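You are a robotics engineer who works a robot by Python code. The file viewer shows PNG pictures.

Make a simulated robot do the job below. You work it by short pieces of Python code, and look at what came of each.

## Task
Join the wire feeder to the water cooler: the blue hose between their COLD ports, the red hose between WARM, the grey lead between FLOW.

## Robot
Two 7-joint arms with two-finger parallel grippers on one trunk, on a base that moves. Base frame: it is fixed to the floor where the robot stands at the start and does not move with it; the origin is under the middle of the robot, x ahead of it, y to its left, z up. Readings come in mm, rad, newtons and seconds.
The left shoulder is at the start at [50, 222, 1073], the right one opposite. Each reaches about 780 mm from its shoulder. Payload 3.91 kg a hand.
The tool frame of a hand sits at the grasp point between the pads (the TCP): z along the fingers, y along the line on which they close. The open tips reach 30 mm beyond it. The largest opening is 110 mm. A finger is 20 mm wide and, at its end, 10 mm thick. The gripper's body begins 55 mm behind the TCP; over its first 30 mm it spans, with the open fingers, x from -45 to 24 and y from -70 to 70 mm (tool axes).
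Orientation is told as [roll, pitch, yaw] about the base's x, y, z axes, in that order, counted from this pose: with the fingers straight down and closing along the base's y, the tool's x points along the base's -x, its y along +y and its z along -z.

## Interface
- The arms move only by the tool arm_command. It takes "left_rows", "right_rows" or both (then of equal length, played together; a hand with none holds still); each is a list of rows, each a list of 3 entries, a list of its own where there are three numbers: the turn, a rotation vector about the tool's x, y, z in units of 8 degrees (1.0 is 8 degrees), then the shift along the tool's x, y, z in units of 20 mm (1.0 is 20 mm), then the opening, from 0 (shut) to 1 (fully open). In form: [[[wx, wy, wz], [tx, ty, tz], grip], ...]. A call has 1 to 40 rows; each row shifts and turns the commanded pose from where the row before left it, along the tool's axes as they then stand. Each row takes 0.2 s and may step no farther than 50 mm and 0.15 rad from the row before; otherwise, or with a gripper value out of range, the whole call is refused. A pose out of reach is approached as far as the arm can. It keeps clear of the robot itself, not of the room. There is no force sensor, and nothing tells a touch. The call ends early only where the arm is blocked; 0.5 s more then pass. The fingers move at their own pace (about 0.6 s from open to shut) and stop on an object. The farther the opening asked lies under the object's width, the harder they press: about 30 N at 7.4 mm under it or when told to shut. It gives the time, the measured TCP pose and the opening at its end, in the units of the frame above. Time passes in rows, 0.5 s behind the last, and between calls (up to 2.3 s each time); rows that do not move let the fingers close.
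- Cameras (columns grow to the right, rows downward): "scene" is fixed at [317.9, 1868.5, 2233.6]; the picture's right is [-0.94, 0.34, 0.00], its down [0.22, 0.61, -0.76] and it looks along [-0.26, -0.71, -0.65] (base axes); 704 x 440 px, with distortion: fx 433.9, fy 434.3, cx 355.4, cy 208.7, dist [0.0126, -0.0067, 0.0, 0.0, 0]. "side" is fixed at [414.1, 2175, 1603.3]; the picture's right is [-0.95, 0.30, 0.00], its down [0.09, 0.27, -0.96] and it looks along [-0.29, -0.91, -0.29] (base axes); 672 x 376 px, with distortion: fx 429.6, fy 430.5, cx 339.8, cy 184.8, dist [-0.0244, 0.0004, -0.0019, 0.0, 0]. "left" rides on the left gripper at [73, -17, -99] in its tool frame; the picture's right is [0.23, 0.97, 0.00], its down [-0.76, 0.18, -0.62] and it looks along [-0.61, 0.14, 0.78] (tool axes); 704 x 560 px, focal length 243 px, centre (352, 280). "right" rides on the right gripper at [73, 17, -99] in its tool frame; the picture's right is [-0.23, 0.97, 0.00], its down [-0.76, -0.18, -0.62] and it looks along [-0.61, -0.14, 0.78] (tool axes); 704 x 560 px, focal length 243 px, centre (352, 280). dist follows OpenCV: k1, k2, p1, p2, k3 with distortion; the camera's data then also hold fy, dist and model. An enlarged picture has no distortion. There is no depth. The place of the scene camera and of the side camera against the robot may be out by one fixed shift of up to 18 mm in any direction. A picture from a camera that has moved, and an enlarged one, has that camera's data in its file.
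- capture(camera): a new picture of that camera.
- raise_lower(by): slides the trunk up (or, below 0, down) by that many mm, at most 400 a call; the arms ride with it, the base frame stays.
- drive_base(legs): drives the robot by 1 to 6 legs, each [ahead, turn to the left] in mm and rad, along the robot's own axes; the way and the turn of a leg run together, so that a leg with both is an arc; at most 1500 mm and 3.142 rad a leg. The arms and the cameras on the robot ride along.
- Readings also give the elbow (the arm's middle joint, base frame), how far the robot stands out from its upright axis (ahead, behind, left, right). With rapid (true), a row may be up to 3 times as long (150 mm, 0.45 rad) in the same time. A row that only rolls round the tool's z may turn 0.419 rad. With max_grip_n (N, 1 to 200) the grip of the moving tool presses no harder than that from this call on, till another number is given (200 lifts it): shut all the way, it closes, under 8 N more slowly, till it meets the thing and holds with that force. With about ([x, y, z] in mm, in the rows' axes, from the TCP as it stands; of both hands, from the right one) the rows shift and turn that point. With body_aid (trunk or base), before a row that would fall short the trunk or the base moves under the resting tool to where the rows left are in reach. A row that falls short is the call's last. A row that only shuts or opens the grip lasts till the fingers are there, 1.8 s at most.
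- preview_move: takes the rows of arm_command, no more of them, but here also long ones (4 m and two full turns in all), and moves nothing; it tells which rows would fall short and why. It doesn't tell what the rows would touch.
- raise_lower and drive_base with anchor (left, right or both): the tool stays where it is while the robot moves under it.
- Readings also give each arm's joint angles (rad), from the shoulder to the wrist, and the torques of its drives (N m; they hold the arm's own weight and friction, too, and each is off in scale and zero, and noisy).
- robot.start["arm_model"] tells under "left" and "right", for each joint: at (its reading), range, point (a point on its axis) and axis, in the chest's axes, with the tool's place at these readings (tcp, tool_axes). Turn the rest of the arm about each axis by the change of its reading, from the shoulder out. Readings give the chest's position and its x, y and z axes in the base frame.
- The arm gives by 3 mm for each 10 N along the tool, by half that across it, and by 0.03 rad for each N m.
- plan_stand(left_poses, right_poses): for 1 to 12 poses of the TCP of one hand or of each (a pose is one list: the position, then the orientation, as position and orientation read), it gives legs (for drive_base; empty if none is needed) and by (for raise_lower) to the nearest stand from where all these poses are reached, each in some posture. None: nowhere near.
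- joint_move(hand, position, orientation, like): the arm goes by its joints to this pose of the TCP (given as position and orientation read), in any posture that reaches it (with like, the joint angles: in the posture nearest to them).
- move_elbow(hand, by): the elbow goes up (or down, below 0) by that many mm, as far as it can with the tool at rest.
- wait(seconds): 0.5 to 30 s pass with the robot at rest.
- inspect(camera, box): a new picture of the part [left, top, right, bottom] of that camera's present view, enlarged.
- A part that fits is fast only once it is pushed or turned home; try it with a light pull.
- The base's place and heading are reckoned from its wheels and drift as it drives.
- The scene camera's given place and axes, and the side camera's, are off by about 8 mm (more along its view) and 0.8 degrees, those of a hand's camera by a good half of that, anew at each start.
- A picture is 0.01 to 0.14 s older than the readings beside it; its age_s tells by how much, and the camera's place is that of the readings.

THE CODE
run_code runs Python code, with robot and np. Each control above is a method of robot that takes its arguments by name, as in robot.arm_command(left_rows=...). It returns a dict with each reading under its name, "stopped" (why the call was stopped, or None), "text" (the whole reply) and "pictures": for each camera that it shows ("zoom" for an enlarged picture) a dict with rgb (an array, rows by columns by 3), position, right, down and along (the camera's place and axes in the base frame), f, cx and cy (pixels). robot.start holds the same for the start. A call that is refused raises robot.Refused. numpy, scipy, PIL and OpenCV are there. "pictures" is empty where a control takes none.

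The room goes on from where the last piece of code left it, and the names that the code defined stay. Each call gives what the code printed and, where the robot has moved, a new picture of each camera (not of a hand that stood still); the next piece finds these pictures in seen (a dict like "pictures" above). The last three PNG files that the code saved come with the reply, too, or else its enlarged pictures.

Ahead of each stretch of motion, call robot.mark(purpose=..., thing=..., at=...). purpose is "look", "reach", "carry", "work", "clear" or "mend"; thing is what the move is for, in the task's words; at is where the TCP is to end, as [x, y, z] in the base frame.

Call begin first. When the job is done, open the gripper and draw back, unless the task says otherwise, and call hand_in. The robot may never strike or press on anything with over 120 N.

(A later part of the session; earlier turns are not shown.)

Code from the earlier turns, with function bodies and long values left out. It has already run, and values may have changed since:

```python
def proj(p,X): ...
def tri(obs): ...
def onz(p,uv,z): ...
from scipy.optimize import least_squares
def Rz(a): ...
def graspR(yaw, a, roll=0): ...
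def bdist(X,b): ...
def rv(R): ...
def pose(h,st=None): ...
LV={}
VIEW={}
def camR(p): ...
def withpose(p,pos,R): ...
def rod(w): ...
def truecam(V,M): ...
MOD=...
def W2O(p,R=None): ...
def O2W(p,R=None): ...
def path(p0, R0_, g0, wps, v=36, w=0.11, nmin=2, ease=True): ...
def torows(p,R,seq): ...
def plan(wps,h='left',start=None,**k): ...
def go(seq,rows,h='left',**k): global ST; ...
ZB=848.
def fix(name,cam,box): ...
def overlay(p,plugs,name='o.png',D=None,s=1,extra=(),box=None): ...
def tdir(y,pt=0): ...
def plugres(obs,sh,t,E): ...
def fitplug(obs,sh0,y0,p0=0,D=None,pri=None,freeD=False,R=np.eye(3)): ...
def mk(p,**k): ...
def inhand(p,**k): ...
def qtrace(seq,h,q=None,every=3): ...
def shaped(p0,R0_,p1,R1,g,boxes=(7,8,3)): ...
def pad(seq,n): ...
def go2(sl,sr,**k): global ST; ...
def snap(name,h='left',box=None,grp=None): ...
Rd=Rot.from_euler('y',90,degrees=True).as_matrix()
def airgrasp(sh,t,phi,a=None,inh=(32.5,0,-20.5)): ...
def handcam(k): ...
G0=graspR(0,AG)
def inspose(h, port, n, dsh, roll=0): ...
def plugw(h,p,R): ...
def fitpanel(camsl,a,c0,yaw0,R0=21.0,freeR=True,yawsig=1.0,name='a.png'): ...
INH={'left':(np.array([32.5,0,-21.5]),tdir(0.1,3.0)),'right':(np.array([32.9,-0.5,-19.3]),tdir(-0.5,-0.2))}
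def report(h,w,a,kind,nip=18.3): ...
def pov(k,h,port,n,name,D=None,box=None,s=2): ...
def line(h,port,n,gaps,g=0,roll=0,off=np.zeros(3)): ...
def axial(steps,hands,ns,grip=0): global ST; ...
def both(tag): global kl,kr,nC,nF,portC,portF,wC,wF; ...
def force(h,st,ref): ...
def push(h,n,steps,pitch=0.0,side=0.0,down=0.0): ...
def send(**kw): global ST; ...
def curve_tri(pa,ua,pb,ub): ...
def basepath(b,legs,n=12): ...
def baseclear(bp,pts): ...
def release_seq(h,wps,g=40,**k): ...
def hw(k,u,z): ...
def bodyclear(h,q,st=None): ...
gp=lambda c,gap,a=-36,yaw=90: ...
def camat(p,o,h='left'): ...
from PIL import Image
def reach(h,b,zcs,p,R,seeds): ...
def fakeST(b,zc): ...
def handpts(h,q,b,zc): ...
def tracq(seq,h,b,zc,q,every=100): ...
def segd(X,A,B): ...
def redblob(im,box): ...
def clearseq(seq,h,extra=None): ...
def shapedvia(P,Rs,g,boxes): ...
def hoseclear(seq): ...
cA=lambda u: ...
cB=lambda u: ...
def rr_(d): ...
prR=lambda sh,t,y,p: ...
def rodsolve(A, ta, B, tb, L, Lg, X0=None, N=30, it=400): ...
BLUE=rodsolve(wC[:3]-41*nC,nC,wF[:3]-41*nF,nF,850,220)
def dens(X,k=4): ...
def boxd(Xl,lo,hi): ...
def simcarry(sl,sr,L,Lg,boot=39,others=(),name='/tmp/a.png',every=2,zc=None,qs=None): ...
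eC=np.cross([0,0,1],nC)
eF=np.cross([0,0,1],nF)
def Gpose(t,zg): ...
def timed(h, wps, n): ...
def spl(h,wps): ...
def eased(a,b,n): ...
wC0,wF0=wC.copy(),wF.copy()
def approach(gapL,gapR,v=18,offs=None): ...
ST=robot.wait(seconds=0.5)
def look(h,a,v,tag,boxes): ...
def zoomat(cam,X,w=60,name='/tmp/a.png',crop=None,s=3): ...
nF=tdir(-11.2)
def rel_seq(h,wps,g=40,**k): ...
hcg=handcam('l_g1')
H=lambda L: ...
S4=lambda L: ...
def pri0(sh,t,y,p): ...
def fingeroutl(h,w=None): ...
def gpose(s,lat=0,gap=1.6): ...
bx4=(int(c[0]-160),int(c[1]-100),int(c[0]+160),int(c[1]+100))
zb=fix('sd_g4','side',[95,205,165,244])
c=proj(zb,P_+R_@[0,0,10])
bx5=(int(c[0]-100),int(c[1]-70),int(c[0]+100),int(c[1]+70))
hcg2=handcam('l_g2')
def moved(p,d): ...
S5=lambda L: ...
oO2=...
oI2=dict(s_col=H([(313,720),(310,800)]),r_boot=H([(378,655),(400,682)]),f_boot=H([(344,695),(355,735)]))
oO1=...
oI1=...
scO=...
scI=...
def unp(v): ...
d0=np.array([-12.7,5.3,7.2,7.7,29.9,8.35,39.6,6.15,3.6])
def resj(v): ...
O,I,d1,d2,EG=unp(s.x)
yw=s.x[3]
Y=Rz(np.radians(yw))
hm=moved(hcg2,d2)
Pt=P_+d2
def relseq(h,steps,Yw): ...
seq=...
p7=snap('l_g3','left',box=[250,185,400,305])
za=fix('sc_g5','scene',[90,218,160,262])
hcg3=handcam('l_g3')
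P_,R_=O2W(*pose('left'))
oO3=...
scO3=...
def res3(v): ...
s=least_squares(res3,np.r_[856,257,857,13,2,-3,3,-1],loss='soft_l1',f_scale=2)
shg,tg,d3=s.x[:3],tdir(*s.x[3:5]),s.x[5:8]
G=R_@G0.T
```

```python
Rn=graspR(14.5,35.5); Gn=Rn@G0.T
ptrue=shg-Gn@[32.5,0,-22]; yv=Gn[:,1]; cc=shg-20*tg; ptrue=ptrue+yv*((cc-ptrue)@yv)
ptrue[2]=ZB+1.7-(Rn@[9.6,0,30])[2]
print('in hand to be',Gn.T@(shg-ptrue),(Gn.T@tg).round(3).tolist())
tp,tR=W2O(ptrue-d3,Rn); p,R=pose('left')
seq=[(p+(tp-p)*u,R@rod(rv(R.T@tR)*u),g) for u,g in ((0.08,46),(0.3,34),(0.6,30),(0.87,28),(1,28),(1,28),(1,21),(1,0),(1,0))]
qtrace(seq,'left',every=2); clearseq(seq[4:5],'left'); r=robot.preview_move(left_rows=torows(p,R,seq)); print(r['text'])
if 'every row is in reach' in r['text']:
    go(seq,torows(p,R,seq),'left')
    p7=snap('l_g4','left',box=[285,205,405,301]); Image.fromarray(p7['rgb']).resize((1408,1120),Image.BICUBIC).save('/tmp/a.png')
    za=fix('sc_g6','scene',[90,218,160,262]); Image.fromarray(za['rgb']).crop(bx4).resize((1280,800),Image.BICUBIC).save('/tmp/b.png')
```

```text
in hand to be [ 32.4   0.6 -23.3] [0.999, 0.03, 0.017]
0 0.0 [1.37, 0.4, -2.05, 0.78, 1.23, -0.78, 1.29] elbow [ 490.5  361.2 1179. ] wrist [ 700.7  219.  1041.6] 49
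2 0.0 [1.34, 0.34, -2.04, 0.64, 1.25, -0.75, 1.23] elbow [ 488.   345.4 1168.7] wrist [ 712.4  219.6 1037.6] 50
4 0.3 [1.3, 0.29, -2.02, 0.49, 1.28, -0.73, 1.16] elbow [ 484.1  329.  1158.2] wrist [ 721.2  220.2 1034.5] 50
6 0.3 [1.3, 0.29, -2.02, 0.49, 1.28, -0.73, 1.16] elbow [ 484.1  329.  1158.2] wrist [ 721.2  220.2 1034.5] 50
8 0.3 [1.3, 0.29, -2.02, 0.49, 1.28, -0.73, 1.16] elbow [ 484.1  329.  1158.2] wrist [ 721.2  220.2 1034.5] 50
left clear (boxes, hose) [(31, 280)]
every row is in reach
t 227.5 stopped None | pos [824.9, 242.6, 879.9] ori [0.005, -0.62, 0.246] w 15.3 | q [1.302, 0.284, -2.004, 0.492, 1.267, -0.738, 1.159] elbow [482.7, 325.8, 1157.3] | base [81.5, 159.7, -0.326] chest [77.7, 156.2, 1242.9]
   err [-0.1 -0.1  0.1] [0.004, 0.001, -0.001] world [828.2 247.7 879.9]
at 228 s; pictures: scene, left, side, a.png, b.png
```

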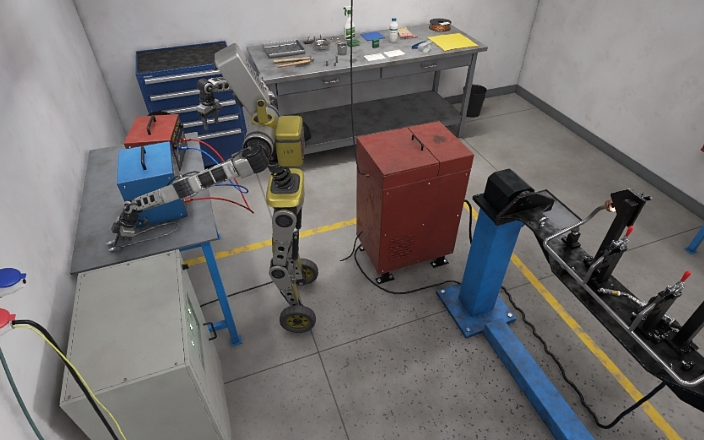

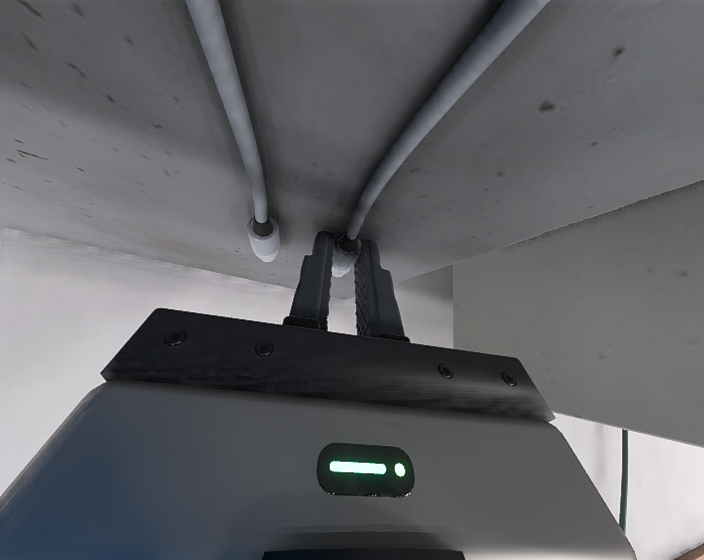

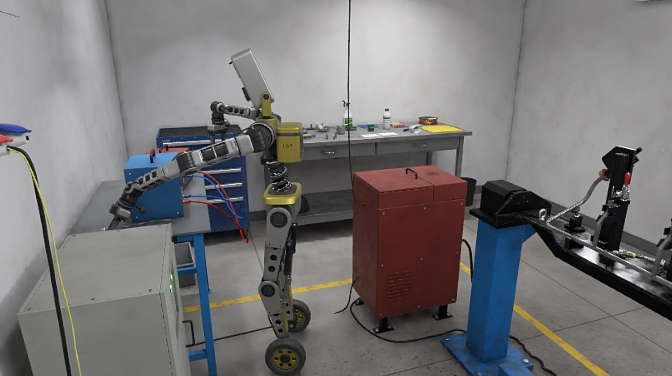

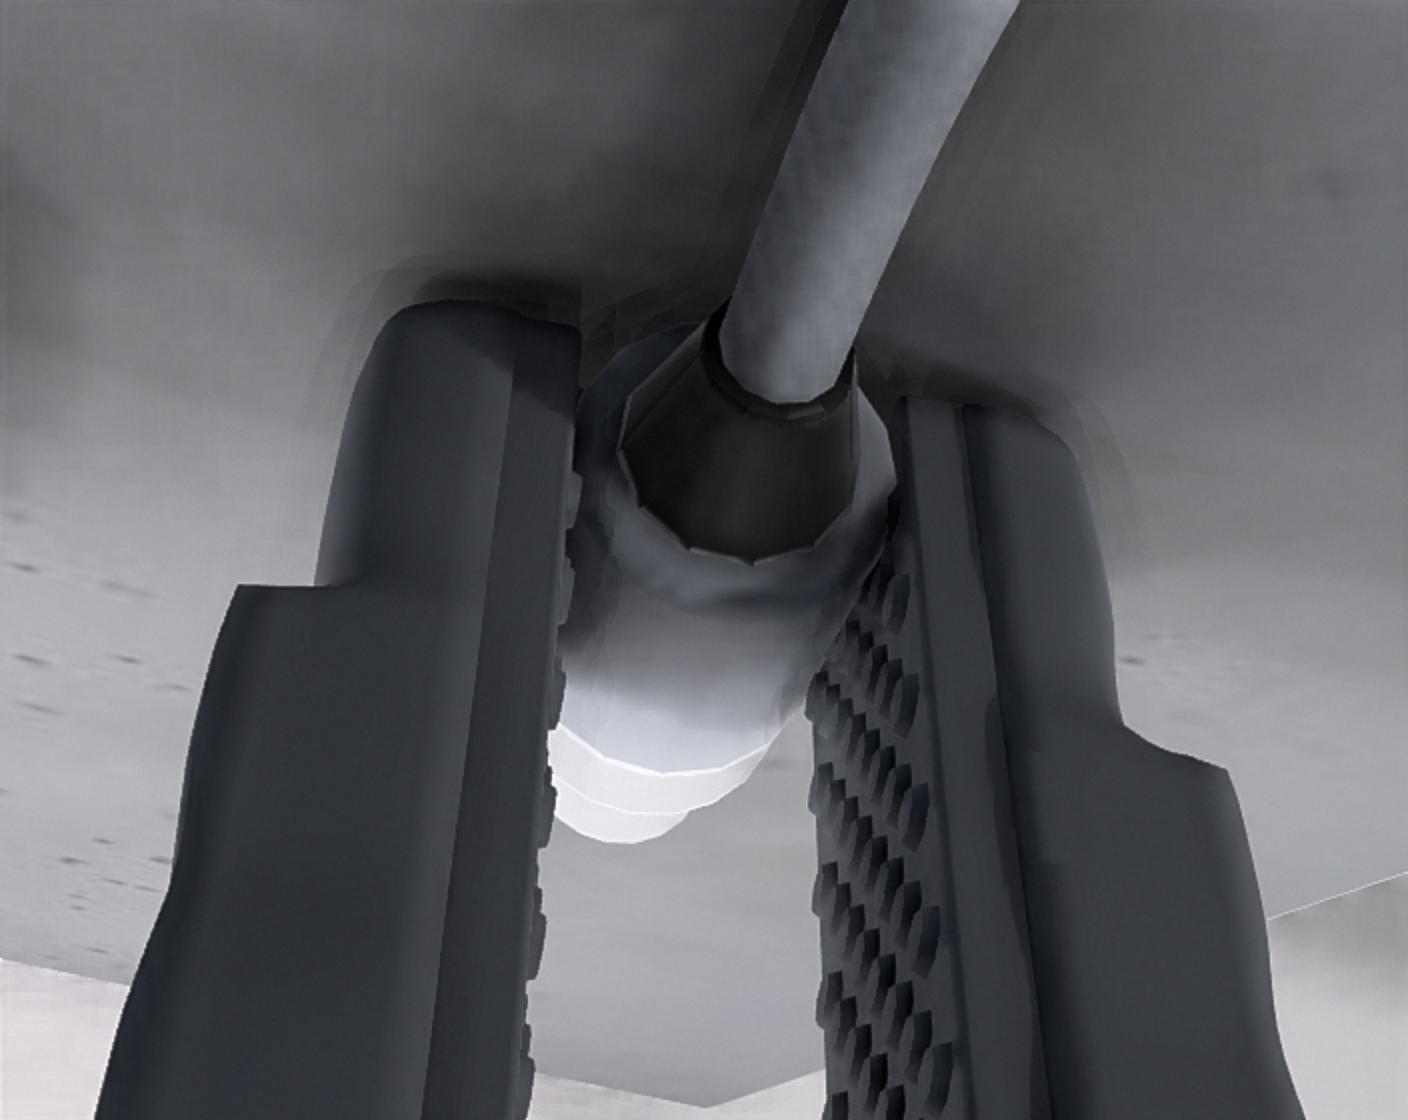

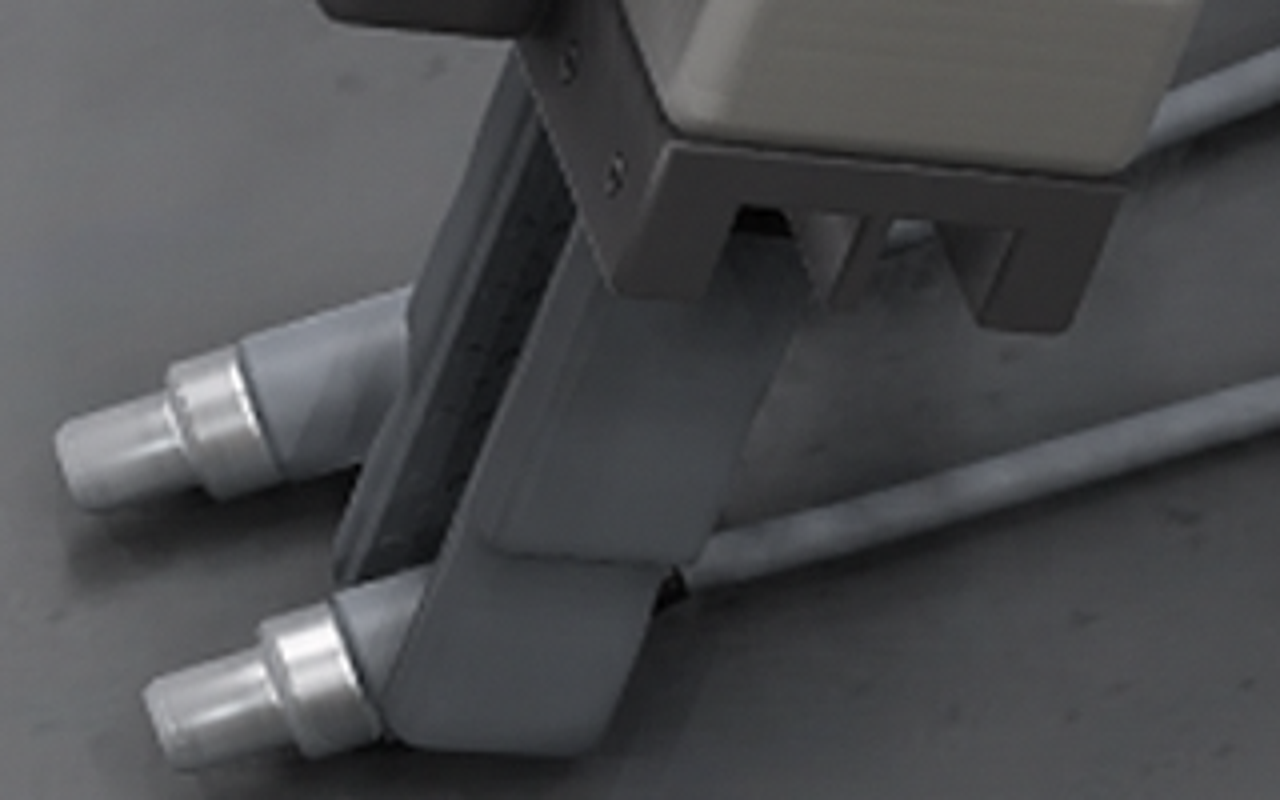

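```python
tcl,o,_=inhand(LV['l_g4'],s_col=H([(870,585),(835,655),(800,722)]),f_col=H([(665,772),(600,756),(740,762)]),f_ring=H([(650,813),(585,797),(715,802)]),f_nip=H([(620,843),(575,830),(670,830)]),r_boot=H([(790,424),(735,405),(835,405),(703,345)]),f_boot=H([(752,563),(690,548),(815,547),(638,505),(622,448),(853,503)]))
shL,tL,_=fitplug(o,np.array([32,0,-23.]),0,1,D=EG,pri=lambda sh,t,y,p:[y/0.3]); INH['left']=(shL,tL)
pz=snap('r_flow','right',box=[500,90,620,186]); Image.fromarray(pz['rgb']).save('/tmp/a.png')
for k in ('r_x0','l_x0'): Image.fromarray(LV[k]['rgb']).save('/tmp/%s.png'%k)
bN=(ST['chest position'][0]+3,ST['chest position'][1]+3.5,-0.323); qL=np.array(ST['left_joint angles']); qR=np.array(ST['right_joint angles'])
pL,RL=O2W(*pose('left')); pR,RR=O2W(*pose('right'))
pfC=wC0[:3]-90*eC; pfF=wF0[:3]+90*eF; INH['right']=(np.array([32.3,0,-20.5]),tdir(0,0))
for xy,yaw,a in [((470,280),0,118),((500,280),0,118),((500,280),15,118),((500,300),-15,118),((530,290),10,118)]:
    s=path(pL,RL,0,[(np.array([780,260,1050.]),graspR(10,55),0),(np.array([650,275,1350.]),graspR(yaw,95),0),(np.array([*xy,1570.]),graspR(yaw,a),0)])
    q,e,mm,cl,pts=tracq(s,'left',bN,1242,qL); print(xy,yaw,np.round(q,2).tolist(),e,mm,cl,'elbow',pts[3],'wrist',pts[5])
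for phi in (20,35,50,65):
    p,R=airgrasp(np.array([520,250,985.]),np.array([0,0,-1.]),phi)
    s=path(pR,RR,0,[(p-95*R[:,2],R,0),(p,R,0)]); q,e,mm,cl,pts=tracq(s,'right',bN,1242,qR); X,Xl=handpts('right',q,bN,1242)
    s2=path(p,R,0,[inspose('right',pfF,nF,75,20)+(0,)]); q2,e2,mm2,_,_=tracq(s2,'right',bN,1242,q)
    print(phi,len(s),np.round(q,2).tolist(),e,mm,cl,'cooler',round(bdist(X,'cooler').min()),'elbow',pts[3],'wrist',pts[5],'| then',np.round(q2,2).tolist(),e2,mm2)
```

```text
shoulder [ 30.6  -0.2 -21.8] tip [ 42.9  -0.1 -21.7] yaw,pitch [0.5 0.4] res [ 0.   0.2  0.3 -0.3 -0.1 -0.2 -0.1  0.  -0.   0.1  0.1  0.1  0.1  0.1 -0.1  0.1 -0.   0.   0.   0.2  0.   0. ] 
(470, 280) 0 [2.91, 0.97, -1.83, 2.32, 0.62, -1.58, 1.4] 0.3 0.06 50 elbow [ 97.3 456.7 178.2] wrist [171.8 184.4 238.6]
(500, 280) 0 [2.86, 0.98, -1.88, 2.27, 0.54, -1.51, 1.41] 0.3 0.11 50 elbow [106.9 458.9 172.4] wrist [200.2 193.9 238.7]
(500, 280) 15 [2.87, 0.8, -1.96, 2.2, 0.53, -1.78, 1.42] 0.3 0.1 50 elbow [116.3 422.7 210.7] wrist [219.4 154.5 238.7]
(500, 300) -15 [2.87, 1.23, -1.84, 2.3, 0.62, -1.15, 1.33] 0.3 0.1 50 elbow [ 86.7 496.  112.6] wrist [185.5 255.9 238.7]
(530, 290) 10 [2.83, 0.9, -1.98, 2.18, 0.46, -1.61, 1.41] 0.3 0.13 50 elbow [118.1 444.  187.4] wrist [237.1 186.1 238.7]
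20 25 [1.4, -0.17, -1.86, 1.75, -2.84, 1.22, 1.62] 0.2 0.02 151 cooler 65 elbow [ 335.  -154.   -55.6] wrist [ 245.8  112.  -123.7] | then [1.79, 1.17, -2.43, 1.71, -1.3, 0.27, -2.9] 44.4 0.02
35 23 [1.27, 0.0, -1.73, 1.78, -2.84, 0.95, 1.25] 0.1 0.02 129 cooler 48 elbow [ 333.1 -202.9  -91.9] wrist [ 279.9   79.1 -123.7] | then [1.78, 1.17, -2.42, 1.71, -1.31, 0.28, -2.89] 0.3 0.02
50 21 [1.03, 0.1, -1.46, 1.74, -2.57, 0.78, 0.56] 0.3 0.23 98 cooler 30 elbow [ 307.3 -231.1 -150.7] wrist [ 321.2   56.1 -123.7] | then [1.73, 1.19, -2.34, 1.71, -1.36, 0.31, -2.87] 0.2 0.13
65 20 [1.13, 0.13, -1.49, 1.62, -2.03, 0.6, 0.02] 0.3 0.23 58 cooler 6 elbow [ 319.4 -240.1 -126.8] wrist [ 367.1   44.7 -123.7] | then [1.29, 1.27, -1.78, 1.71, -1.55, 0.48, -2.82] 0.2 0.19
at 228 s; pictures: a.png, r_x0.png, l_x0.png
```

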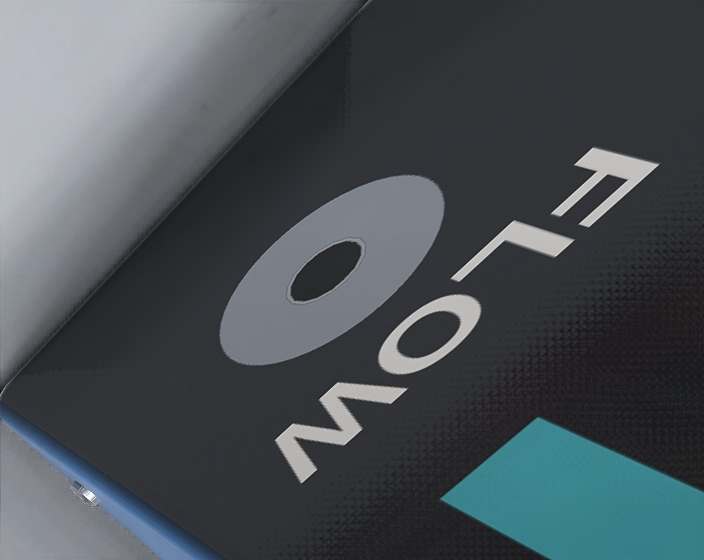

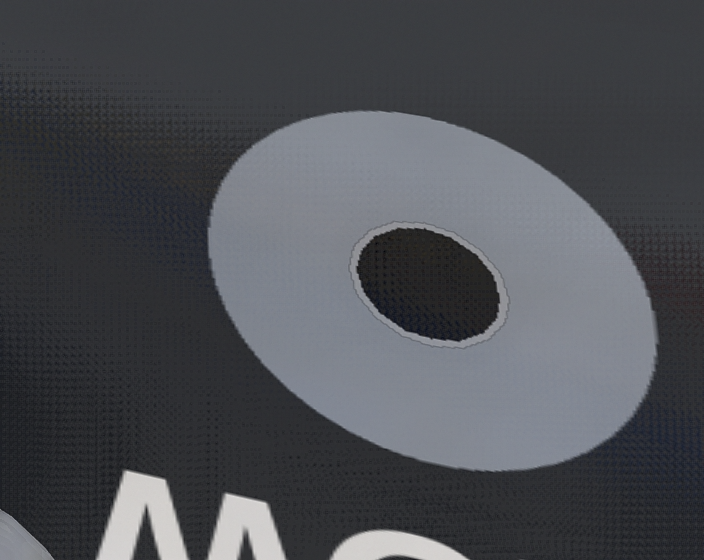

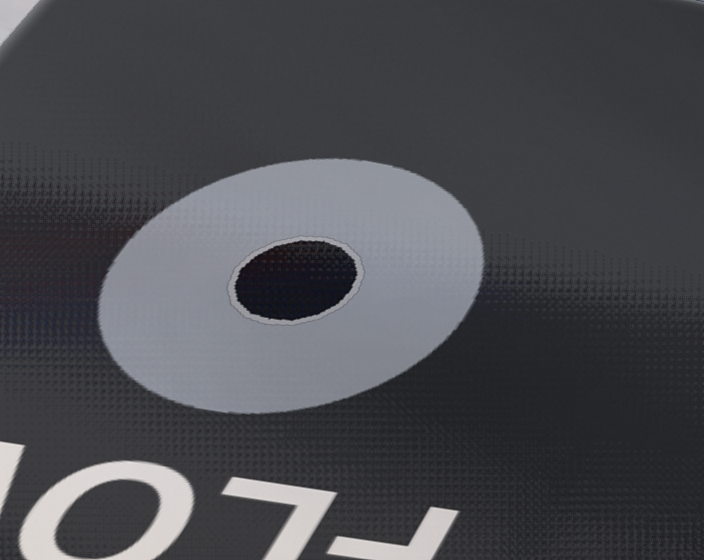

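```python
FL=spl('left',[(0.16,(800,252,950),graspR(12,43)),(0.55,(680,275,1185),graspR(10,78)),(1,(575,288,1440),graspR(10,112))])
s1=FL(eased(0,1,23)); s2=shaped(s1[-1][0],s1[-1][1],*W2O(np.array([478,290,1574.]),graspR(10,119)),0,boxes=(7,7,2))
sl=s1+s2
pg_,Rg_=airgrasp(np.array([502,262,990.]),np.array([0,0,-1.]),55); pre=pg_-110*Rg_[:,2]
sr,_=plan([(np.array([375,-20,1130.]),RR@rod(rv(RR.T@Rg_)*0.58),75),(pre,Rg_,75)],'right',v=22,w=0.075)
sr=[pose('right')+(70,)]*(len(sl)-len(sr)-2)+sr; print(len(sl),len(sr),pre)
qtrace(sl,'left',every=4); qtrace(sr,'right',every=4); clearseq(sl,'left'); clearseq(sr,'right',dens(BLUE))
n=len(sl); r=robot.preview_move(left_rows=torows(*pose('left'),sl),right_rows=torows(*pose('right'),pad(sr,n))); print(r['text'])
print(max(np.linalg.norm(x[1])*20 for x in torows(*pose('left'),sl)))
```

```text
37 35 [ 436.7  168.8 1080.8]
0 0.0 [1.33, 0.32, -2.02, 0.56, 1.24, -0.74, 1.21] elbow [ 486.4  337.2 1164.3] wrist [ 718.1  219.8 1038.3] 50
4 0.0 [1.6, 0.56, -2.17, 1.21, 0.88, -0.88, 1.66] elbow [ 492.4  408.8 1238.3] wrist [ 665.1  225.8 1096.8] 57
8 0.0 [1.87, 0.78, -2.22, 1.79, 0.53, -1.23, 1.93] elbow [ 467.5  472.5 1296.8] wrist [ 571.1  235.1 1169.2] 86
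12 0.0 [2.1, 0.9, -2.24, 2.16, 0.33, -1.56, 1.94] elbow [ 437.8  508.7 1332.8] wrist [ 489.4  243.4 1231.3] 139
16 0.0 [2.33, 0.95, -2.2, 2.34, 0.26, -1.73, 1.82] elbow [ 409.1  528.8 1362.7] wrist [ 438.4  250.1 1293.3] 207
20 0.0 [2.54, 0.97, -2.13, 2.38, 0.25, -1.75, 1.67] elbow [ 380.1  541.9 1387.6] wrist [ 406.2  256.2 1355.5] 272
24 0.0 [2.6, 0.97, -2.11, 2.37, 0.25, -1.74, 1.62] elbow [ 372.1  544.3 1394. ] wrist [ 397.9  257.6 1373.4] 291
28 0.0 [2.7, 0.96, -2.02, 2.37, 0.36, -1.75, 1.53] elbow [ 355.5  547.1 1408. ] wrist [ 369.2  258.7 1410.2] 334
32 0.0 [2.84, 0.92, -1.91, 2.31, 0.51, -1.74, 1.41] elbow [ 331.1  547.  1428.1] wrist [ 328.4  260.5 1463.3] 376
36 0.0 [2.89, 0.9, -1.87, 2.28, 0.55, -1.73, 1.37] elbow [ 322.6  545.9 1435. ] wrist [ 314.4  261.1 1481.9] 376
0 0.0 [1.59, 1.25, -1.31, 2.13, -1.5, 1.78, -1.81] elbow [  76.4 -365.1 1249.8] wrist [ 322.  -230.  1319.4] 282
4 0.0 [1.59, 1.25, -1.31, 2.13, -1.5, 1.78, -1.81] elbow [  76.4 -365.1 1249.8] wrist [ 322.  -230.  1319.4] 282
8 0.0 [1.59, 1.25, -1.31, 2.13, -1.5, 1.78, -1.81] elbow [  76.4 -365.1 1249.8] wrist [ 322.  -230.  1319.4] 282
12 0.0 [1.58, 1.21, -1.29, 2.13, -1.41, 1.74, -1.62] elbow [  88.6 -364.1 1249.2] wrist [ 327.2 -217.4 1319.7] 275
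16 0.0 [1.55, 1.13, -1.28, 2.16, -1.29, 1.6, -1.28] elbow [ 112.7 -360.6 1245.9] wrist [ 335.2 -189.9 1314.6] 261
20 0.0 [1.51, 1.03, -1.28, 2.2, -1.27, 1.39, -0.94] elbow [ 139.9 -354.2 1239.1] wrist [ 339.5 -155.5 1302.5] 246
24 0.0 [1.47, 0.91, -1.3, 2.25, -1.37, 1.15, -0.56] elbow [ 173.8 -341.9 1228.7] wrist [ 339.4 -112.  1284.2] 233
28 0.0 [1.4, 0.73, -1.37, 2.28, -1.7, 0.92, -0.08] elbow [ 220.1 -315.3 1207. ] wrist [ 340.   -55.8 1247.8] 209
32 0.0 [1.22, 0.47, -1.42, 2.2, -2.24, 0.85, 0.45] elbow [ 266.9 -260.  1152.1] wrist [ 343.1   14.9 1196.4] 179
34 0.2 [1.15, 0.38, -1.42, 2.16, -2.39, 0.87, 0.57] elbow [ 274.6 -238.5 1129.8] wrist [ 344.2   36.9 1181.7] 172
left clear (boxes, hose) [(31, 278), (35, 276), (39, 272), (41, 270), (43, 268), (46, 267), (49, 268), (53, 271), (56, 277), (65, 286), (72, 296), (76, 308), (82, 321), (92, 336), (105, 351), (120, 368), (137, 385), (156, 403), (175, 422), (196, 442), (213, 458), (225, 470), (231, 475), (232, 476), (236, 479), (242, 485), (251, 493), (263, 503), (277, 516), (295, 531), (313, 547), (328, 560), (341, 571), (351, 580), (358, 586), (362, 590), (364, 591)]
right clear (boxes, hose) [(186, 326), (186, 326), (186, 326), (186, 326), (186, 326), (186, 326), (186, 326), (186, 326), (186, 326), (186, 326), (184, 327), (181, 329), (176, 332), (171, 331), (166, 327), (162, 324), (158, 320), (155, 317), (152, 312), (149, 306), (146, 300), (143, 294), (139, 288), (136, 282), (133, 276), (129, 269), (123, 260), (117, 248), (111, 237), (105, 225), (99, 215), (94, 207), (85, 201), (78, 199), (75, 198)]
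every row is in reach
35.62840875044345
at 228 s; pictures: scene, side
```

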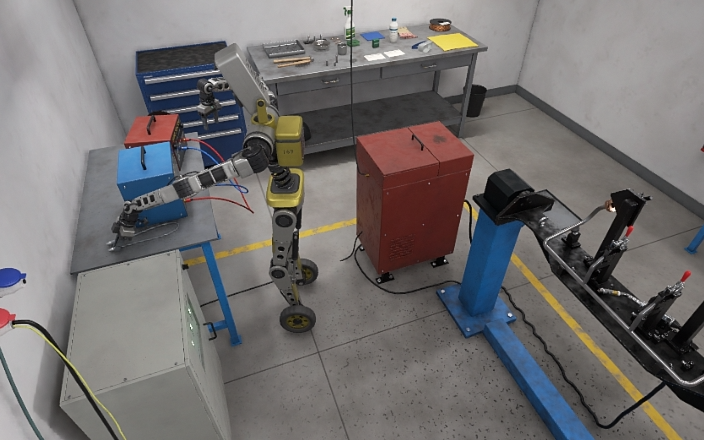

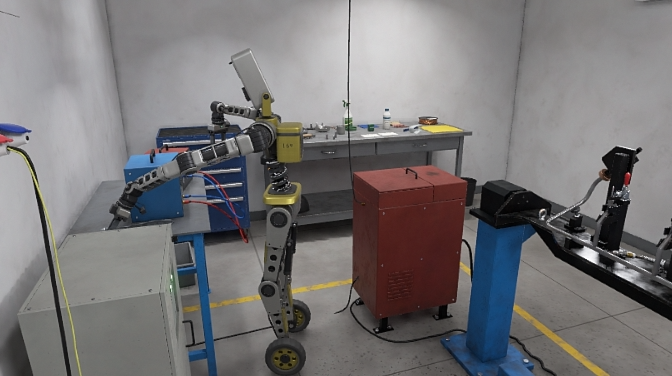

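```python
robot.mark(purpose='carry',thing='grey lead',at=[478,290,1574])
go2(sl,sr)
```

```text
t 235.2 stopped None | pos [474.4, 285.3, 1575.0] ori [-3.134, -1.066, -2.978] w 15.3 | q [2.681, 0.916, -1.639, 2.279, 0.476, -1.799, 1.253] elbow [352.6, 537.1, 1416.9] | base [81.5, 159.7, -0.326] chest [77.8, 156.2, 1242.9]
   err [-0.5 -0.6  1. ] [-0.004, 0.001, -0.001] world [ 477.5  289.4 1575. ]
t 235.2 stopped None | pos [434.0, 165.4, 1082.1] ori [0.002, 1.011, -2.189] w 74.7 | q [1.124, 0.38, -1.389, 2.164, -2.386, 0.892, 0.546] elbow [269.8, -237.5, 1125.1] | base [81.5, 159.7, -0.326] chest [77.8, 156.2, 1242.9]
   err [0.7 0.6 1.3] [-0.002, -0.0, -0.006] world [ 437.5  169.4 1082.1]
at 235 s; pictures: scene, right, left, side
```

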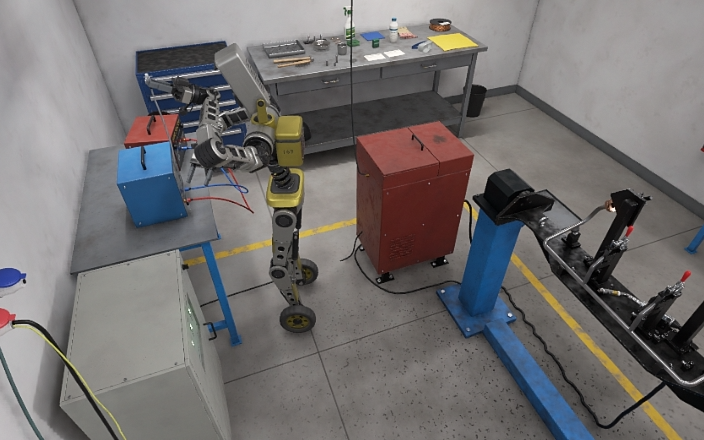

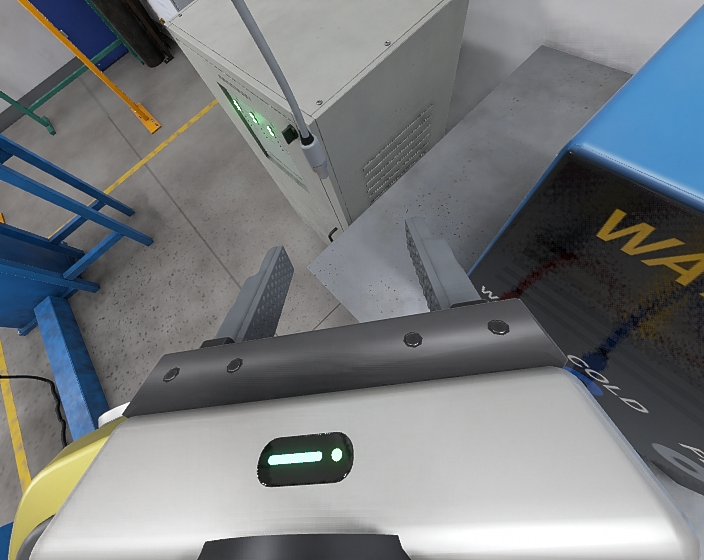

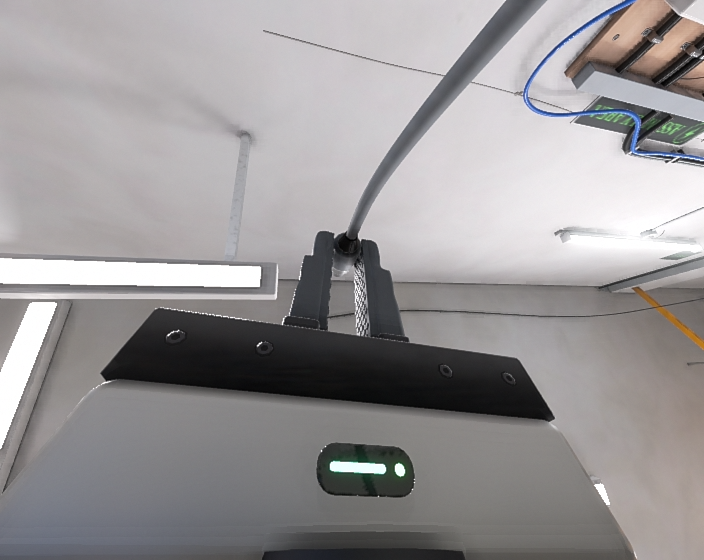

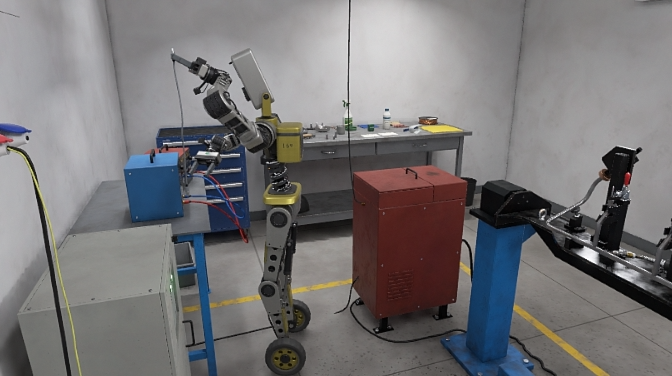

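```python
def bootblob(im,box):
    s=im[box[1]:box[3],box[0]:box[2]].astype(int); return s
ims=[]
for i in range(12):
    p=robot.capture(camera='right')['pictures']['right']; ims.append(p['rgb'][70:250,250:420])
Image.fromarray(np.vstack([np.hstack(ims[:6]),np.hstack(ims[6:])])).save('/tmp/a.png')
```

```text
at 239 s; pictures: a.png
```

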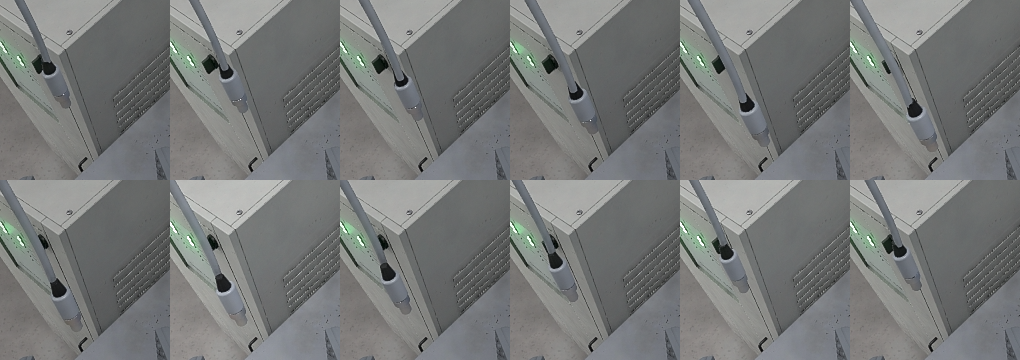

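```python
ST=robot.wait(seconds=15)
ims=[]
for i in range(12):
    p=robot.capture(camera='right')['pictures']['right']; ims.append(p['rgb'][70:250,250:420])
Image.fromarray(np.vstack([np.hstack(ims[:6]),np.hstack(ims[6:])])).save('/tmp/a.png')
```

```text
at 257 s; pictures: scene, side, a.png
```

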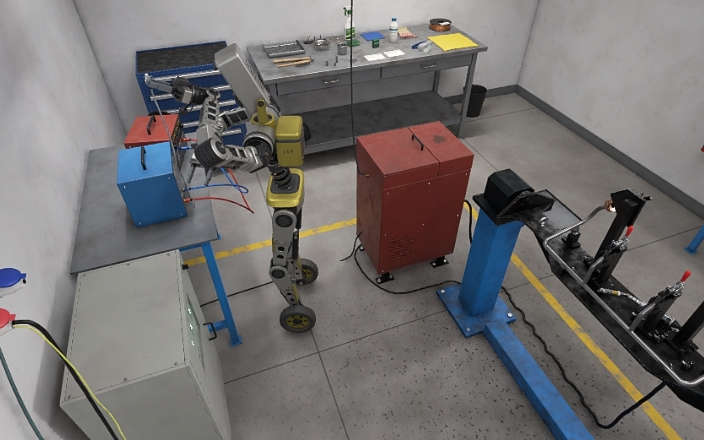

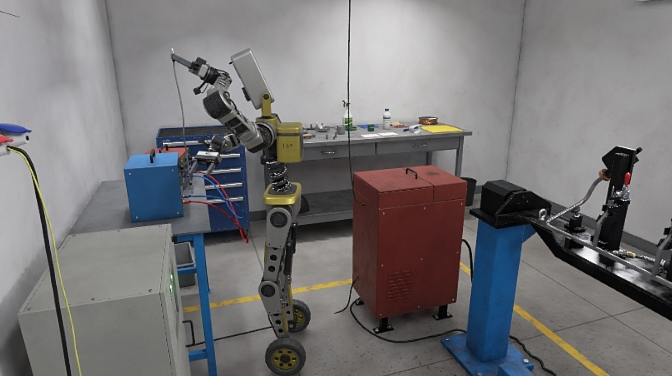

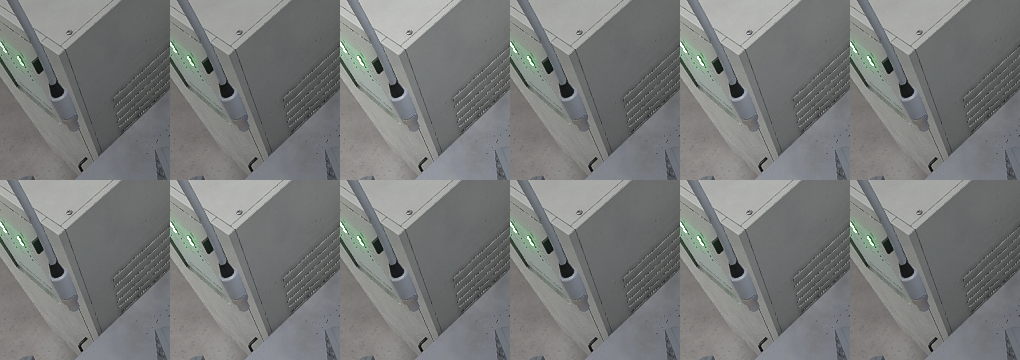

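```python
p1=snap('r_g5','right',box=[255,125,375,221]); Image.fromarray(p1['rgb']).save('/tmp/a.png')
Xg=np.array([490,255,1030.])
def zoomfix(name,cam,X,w=70,half=(130,95),s=4,fn='/tmp/b.png',extra=(),plugs=(),D=None):
    p=truecam(VIEW['full_'+cam],MOD); u=proj(p,X); h=w*(0.625 if cam=='scene' else 0.56)
    z=fix(name,cam,[int(u[0]-w/2),int(u[1]-h/2),int(u[0]+w/2),int(u[1]+h/2)]); c=proj(z,X)
    bx=(int(c[0]-half[0]),int(c[1]-half[1]),int(c[0]+half[0]),int(c[1]+half[1])); overlay(z,list(plugs),fn,D=D,s=s,box=bx,extra=extra)
    return z,(lambda L:[(bx[0]+(u[0]+.5)/s-.5,bx[1]+(u[1]+.5)/s-.5) for u in L])
fo=[f+[-3.3,2,-1] for f in fingeroutl('right')]
zA,cA=zoomfix('sc_g7','scene',Xg+[-20,-20,0],half=(160,130),s=3,fn='/tmp/b.png',extra=fo); zB,cB=zoomfix('sd_g7','side',Xg+[-20,-20,0],half=(160,130),s=3,fn='/tmp/c.png',extra=fo)
```

```text
at 257 s; pictures: a.png, b.png, c.png
```

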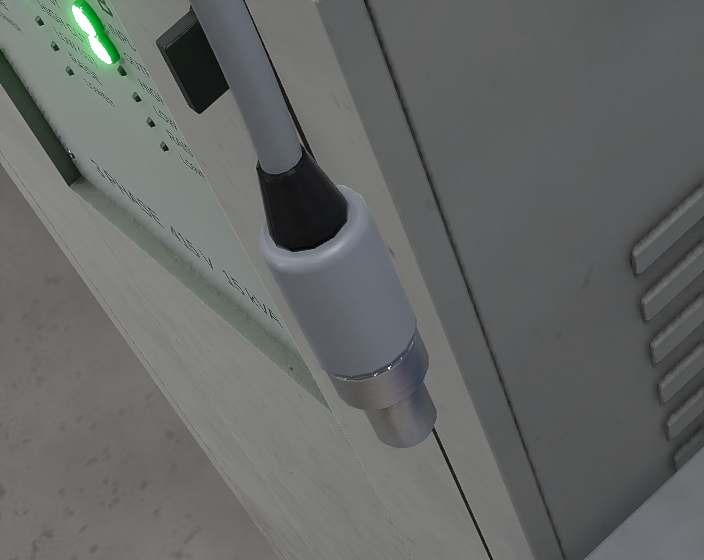

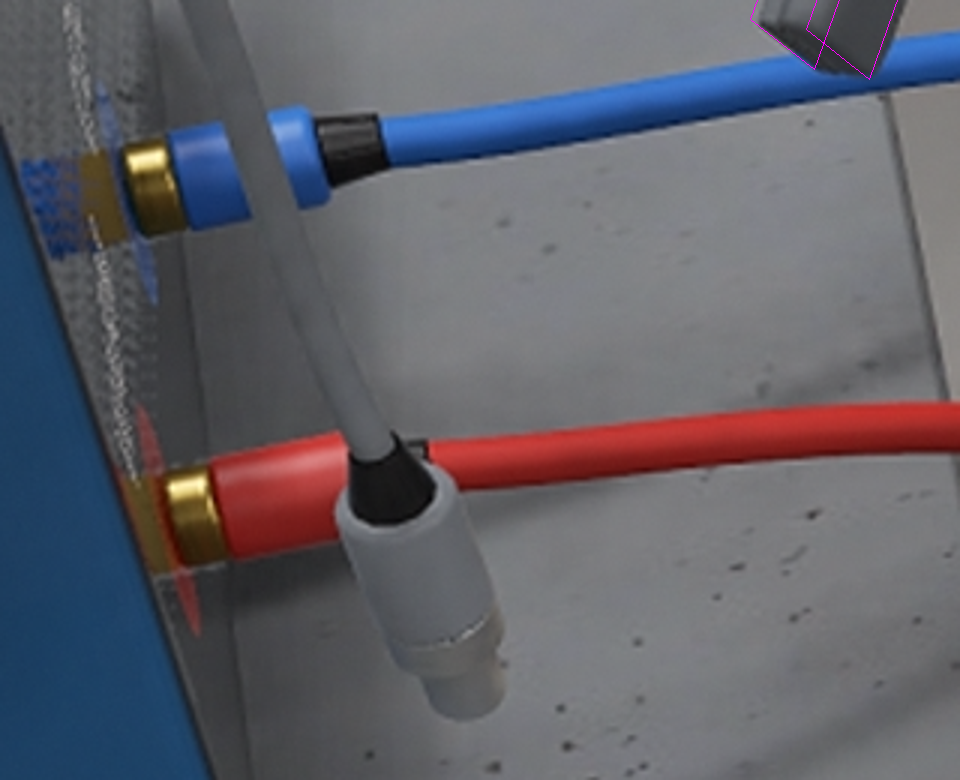

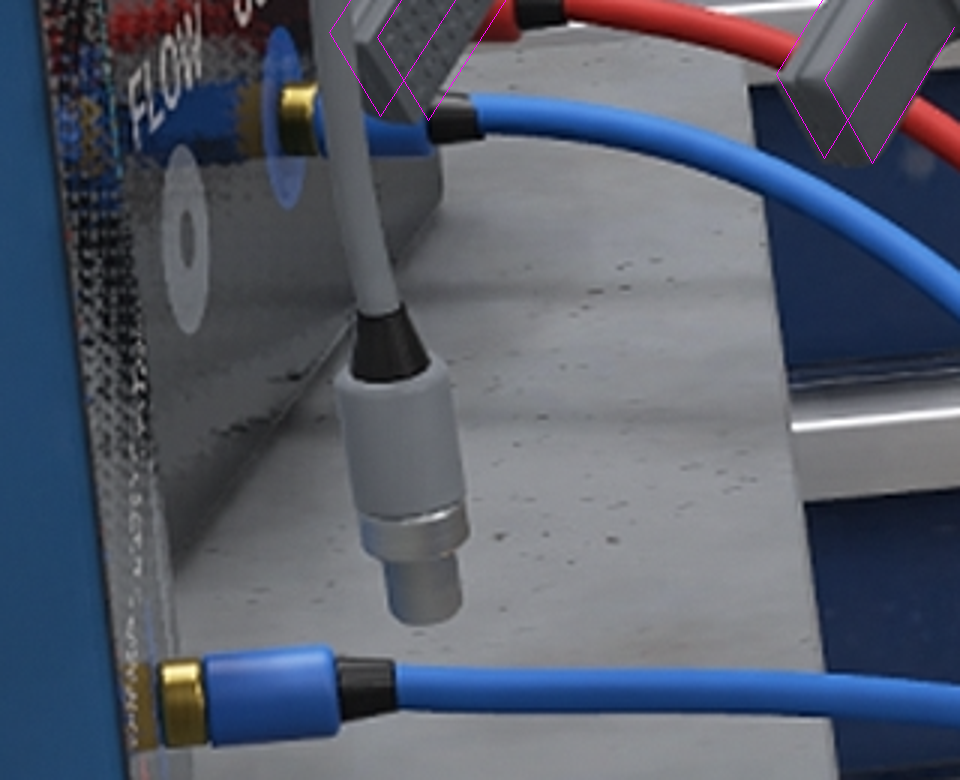

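```python
hc5=handcam('r_g5')
oh=dict(s_col=[(268,268),(295,318),(320,362),(372,220),(392,268),(413,315)],s_ring=[(427,355),(335,388)],s_nip=[(370,425),(432,398)],f_nip=[(405,447),(425,437),(385,444)],f_ring=[(365,410),(400,401),(420,383)],f_col=[(355,379),(390,368),(410,345)],r_boot=[(280,177),(300,165),(261,172)],f_boot=[(295,251),(325,243),(345,222),(273,240)])
oa=dict(s_col=cA([(345,545),(385,638),(468,515),(492,595)]),f_nip=cA([(470,721)]),f_col=cA([(450,641)]),f_ring=cA([(455,673)]),r_boot=cA([(375,461)]),f_boot=cA([(395,526)]))
ob=dict(s_col=cB([(337,410),(352,495),(453,395),(465,485)]),s_nip=cB([(387,590),(460,582)]),f_nip=cB([(427,626)]),f_col=cB([(412,519)]),f_ring=cB([(418,561)]),r_boot=cB([(380,316)]),f_boot=cB([(390,383)]))
dE=lambda E:np.array([E['nip'][0],E['nip'][2],E['ring'][1],E['ring'][2],E['col'][1],E['col'][2],E['boot'][1],E['boot'][2],E['boot'][3]])
mE=lambda x:dict(nip=(x[0],0,x[1]),ring=(0,x[2],x[3]),col=(x[2],x[4],x[5]),boot=(x[4],x[6],x[7],x[8]))
def res5(v):
    sh,t,d,E=v[:3],Rd@tdir(v[3],v[4]),v[5:8],mE(v[8:])
    r=list(np.array(plugres(mk(moved(hc5,d),**oh),sh,t,E))/0.15)+list(np.array(plugres(mk(zA,**oa)+mk(zB,**ob),sh,t,E))/0.3)
    return np.r_[r,(d-[-4,2,-1.3])/[0.8,1.5,0.8],(v[8:]-dE(EG))/0.4]
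s=least_squares(res5,np.r_[490,255,1020,0,0,-4,2,-1,dE(EG)],loss='soft_l1',f_scale=2); print(s.x,s.cost)
sh5,t5,d5,EG2=s.x[:3],Rd@tdir(*s.x[3:5]),s.x[5:8],mE(s.x[8:]); print(t5.round(3).tolist(),np.round(s.x[8:],2).tolist())
overlay(moved(hc5,d5),[(sh5,t5)],'/tmp/a.png',D=EG2)
for phi in (50,55,62):
    pg_,Rg_=airgrasp(sh5-d5,t5,phi,inh=(32,0,-20.5))
    sr,rr=plan([(pg_-30*Rg_[:,2],Rg_,44),(pg_,Rg_,44)],'right',v=25); print(phi,pg_); q=qtrace(sr,'right',every=30); clearseq(sr,'right')
```

```text
[ 480.7  274.9 1018.    -6.4   -1.7   -0.5    6.3   -1.1  -10.6    5.6    6.3    7.3   30.4    7.9   41.7    7.3    5.9] 252.75381549174148
[-0.03, -0.111, -0.993] [-10.64, 5.57, 6.29, 7.33, 30.38, 7.88, 41.66, 7.26, 5.9]
50 [ 469.   256.6 1053. ]
0 0.0 [1.13, 0.34, -1.39, 2.15, -2.41, 0.92, 0.57] elbow [ 279.7 -226.6 1122.5] wrist [ 343.8   48.  1184.6] 173
6 0.1 [1.13, 0.0, -1.47, 1.86, -2.54, 1.05, 0.66] elbow [ 320.1 -134.2 1117.1] wrist [ 368.3  145.6 1169.9] 144
right clear (boxes, hose) [(75, 212), (74, 221), (74, 232), (77, 236), (79, 231), (75, 224), (74, 221)]
55 [ 470.4  255.5 1053.1]
0 0.2 [1.13, 0.34, -1.39, 2.15, -2.39, 0.91, 0.56] elbow [ 279.6 -227.6 1123.8] wrist [ 345.5   46.8 1184.7] 171
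6 0.1 [1.16, 0.03, -1.47, 1.83, -2.42, 0.97, 0.55] elbow [ 321.4 -143.  1125.1] wrist [ 381.   135.9 1170.6] 132
right clear (boxes, hose) [(74, 211), (71, 219), (69, 227), (70, 235), (69, 238), (68, 230), (67, 227)]
62 [ 472.6  254.2 1053.2]
0 0.3 [1.14, 0.34, -1.4, 2.13, -2.37, 0.9, 0.53] elbow [ 281.  -227.5 1126.3] wrist [ 349.2   46.9 1185.1] 168
5 0.1 [1.21, 0.05, -1.48, 1.79, -2.23, 0.86, 0.37] elbow [ 324.1 -152.4 1138.3] wrist [ 399.9  124.3 1171.3] 115
right clear (boxes, hose) [(72, 211), (64, 217), (60, 225), (56, 232), (56, 232), (56, 231)]
at 257 s; pictures: a.png
```

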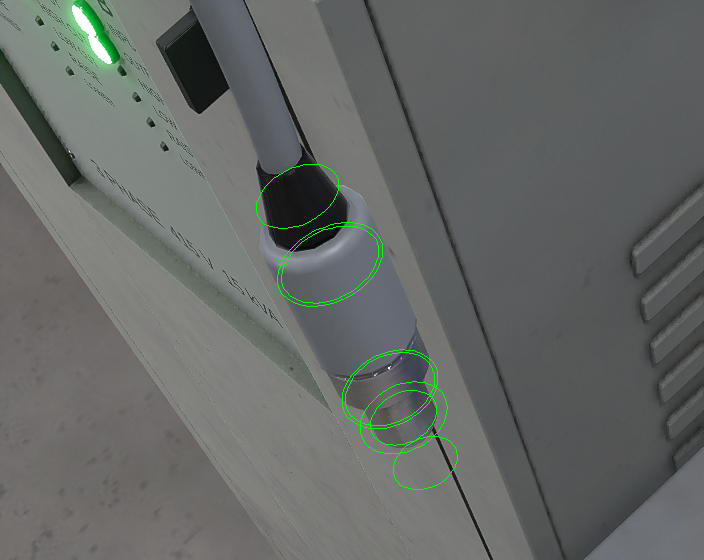

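```python
T_=tri([(hc5,(403,420)),(zA,cA([(466,688)])[0]),(zB,cB([(425,612)])[0])]); B_=tri([(hc5,(281,158)),(zA,cA([(372,443)])[0]),(zB,cB([(378,308)])[0])]); print(T_,B_)
t0=T_[0]-B_[0]; t0/=np.linalg.norm(t0); tt=Rd.T@t0; y0,p0=np.degrees([np.arctan2(tt[1],tt[0]),np.arcsin(tt[2])])
s=least_squares(res5,np.r_[T_[0]-12.3*t0,y0,p0,-4,2,-1,dE(EG)],loss='soft_l1',f_scale=2); print(s.x,s.cost)
sh5,t5,d5,EG2=s.x[:3],Rd@tdir(*s.x[3:5]),s.x[5:8],mE(s.x[8:]); print(t5.round(3).tolist(),np.round(s.x[8:],2).tolist())
overlay(moved(hc5,d5),[(sh5,t5)],'/tmp/a.png',D=EG2)
for phi in (55,62):
    pg_,Rg_=airgrasp(sh5-d5,t5,phi,inh=(32,0,-20.5))
    sr,rr=plan([(pg_-30*Rg_[:,2],Rg_,44),(pg_,Rg_,44)],'right',v=25); print(phi,pg_); q=qtrace(sr,'right',every=30); clearseq(sr,'right')
```

```text
(array([ 481.4,  276.1, 1008.6]), [2.4, 1.7, 1.3]) (array([ 483.2,  281.1, 1059.1]), [2.4, 1.7, 0.8])
[ 480.7  276.6 1019.1   -5.7   -1.4   -3.5   -0.5   -1.5  -11.7    5.5    7.     7.9   29.3    8.2   39.1    5.8    3.1] 19.806761447030883
[-0.025, -0.098, -0.995] [-11.71, 5.5, 7.01, 7.86, 29.26, 8.23, 39.09, 5.83, 3.13]
55 [ 473.3  263.6 1054.4]
0 0.2 [1.13, 0.34, -1.39, 2.15, -2.4, 0.91, 0.56] elbow [ 279.8 -227.1 1123.4] wrist [ 345.6   47.4 1184.5] 171
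6 0.1 [1.15, 0.0, -1.47, 1.81, -2.43, 0.96, 0.56] elbow [ 322.8 -136.1 1124. ] wrist [ 383.3  142.5 1169.9] 130
right clear (boxes, hose) [(74, 211), (71, 219), (70, 229), (70, 238), (70, 236), (70, 228), (70, 224)]
62 [ 475.4  262.3 1054.4]
0 0.2 [1.14, 0.35, -1.39, 2.14, -2.37, 0.9, 0.54] elbow [ 279.8 -228.5 1125.3] wrist [ 348.4   45.7 1184.5] 169
6 0.1 [1.2, 0.03, -1.48, 1.76, -2.24, 0.85, 0.37] elbow [ 325.8 -145.5 1137.1] wrist [ 402.2  130.9 1170.6] 113
right clear (boxes, hose) [(72, 210), (66, 216), (62, 224), (58, 231), (58, 237), (57, 235), (58, 231)]
at 257 s; pictures: a.png
```

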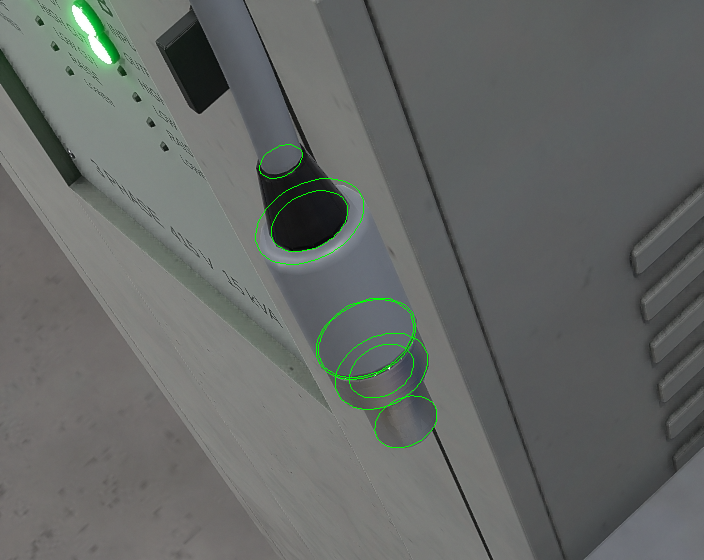

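```python
pg_,Rg_=airgrasp(sh5-d5,t5,55,inh=(32,0,-20.5))
sr,rr=plan([(pg_-30*Rg_[:,2],Rg_,44)],'right',v=22)
robot.mark(purpose='reach',thing='loose plug of the grey lead',at=[round(float(x)) for x in pg_])
go(sr,rr,'right')
p2=snap('r_g6','right',box=[290,170,410,266]); Image.fromarray(p2['rgb']).save('/tmp/a.png')
fo=[f+d5 for f in fingeroutl('right')]
zA,cA=zoomfix('sc_g8','scene',sh5+[-5,-5,25],half=(120,95),s=4,fn='/tmp/b.png',extra=fo); zB,cB=zoomfix('sd_g8','side',sh5+[-5,-5,25],half=(120,95),s=4,fn='/tmp/c.png',extra=fo)
```

```text
t 258.1 stopped None | pos [456.2, 238.8, 1072.2] ori [0.049, 0.914, -2.147] w 43.5 | q [1.176, 0.073, -1.436, 1.92, -2.403, 1.007, 0.578] elbow [319.5, -160.4, 1131.8] | base [81.5, 159.7, -0.326] chest [77.7, 156.3, 1242.4]
   err [ 0.4 -1.7 -0.4] [0.002, 0.006, -0.001] world [ 459.5  242.8 1072.2]
at 258 s; pictures: scene, right, side, a.png, b.png, c.png
```

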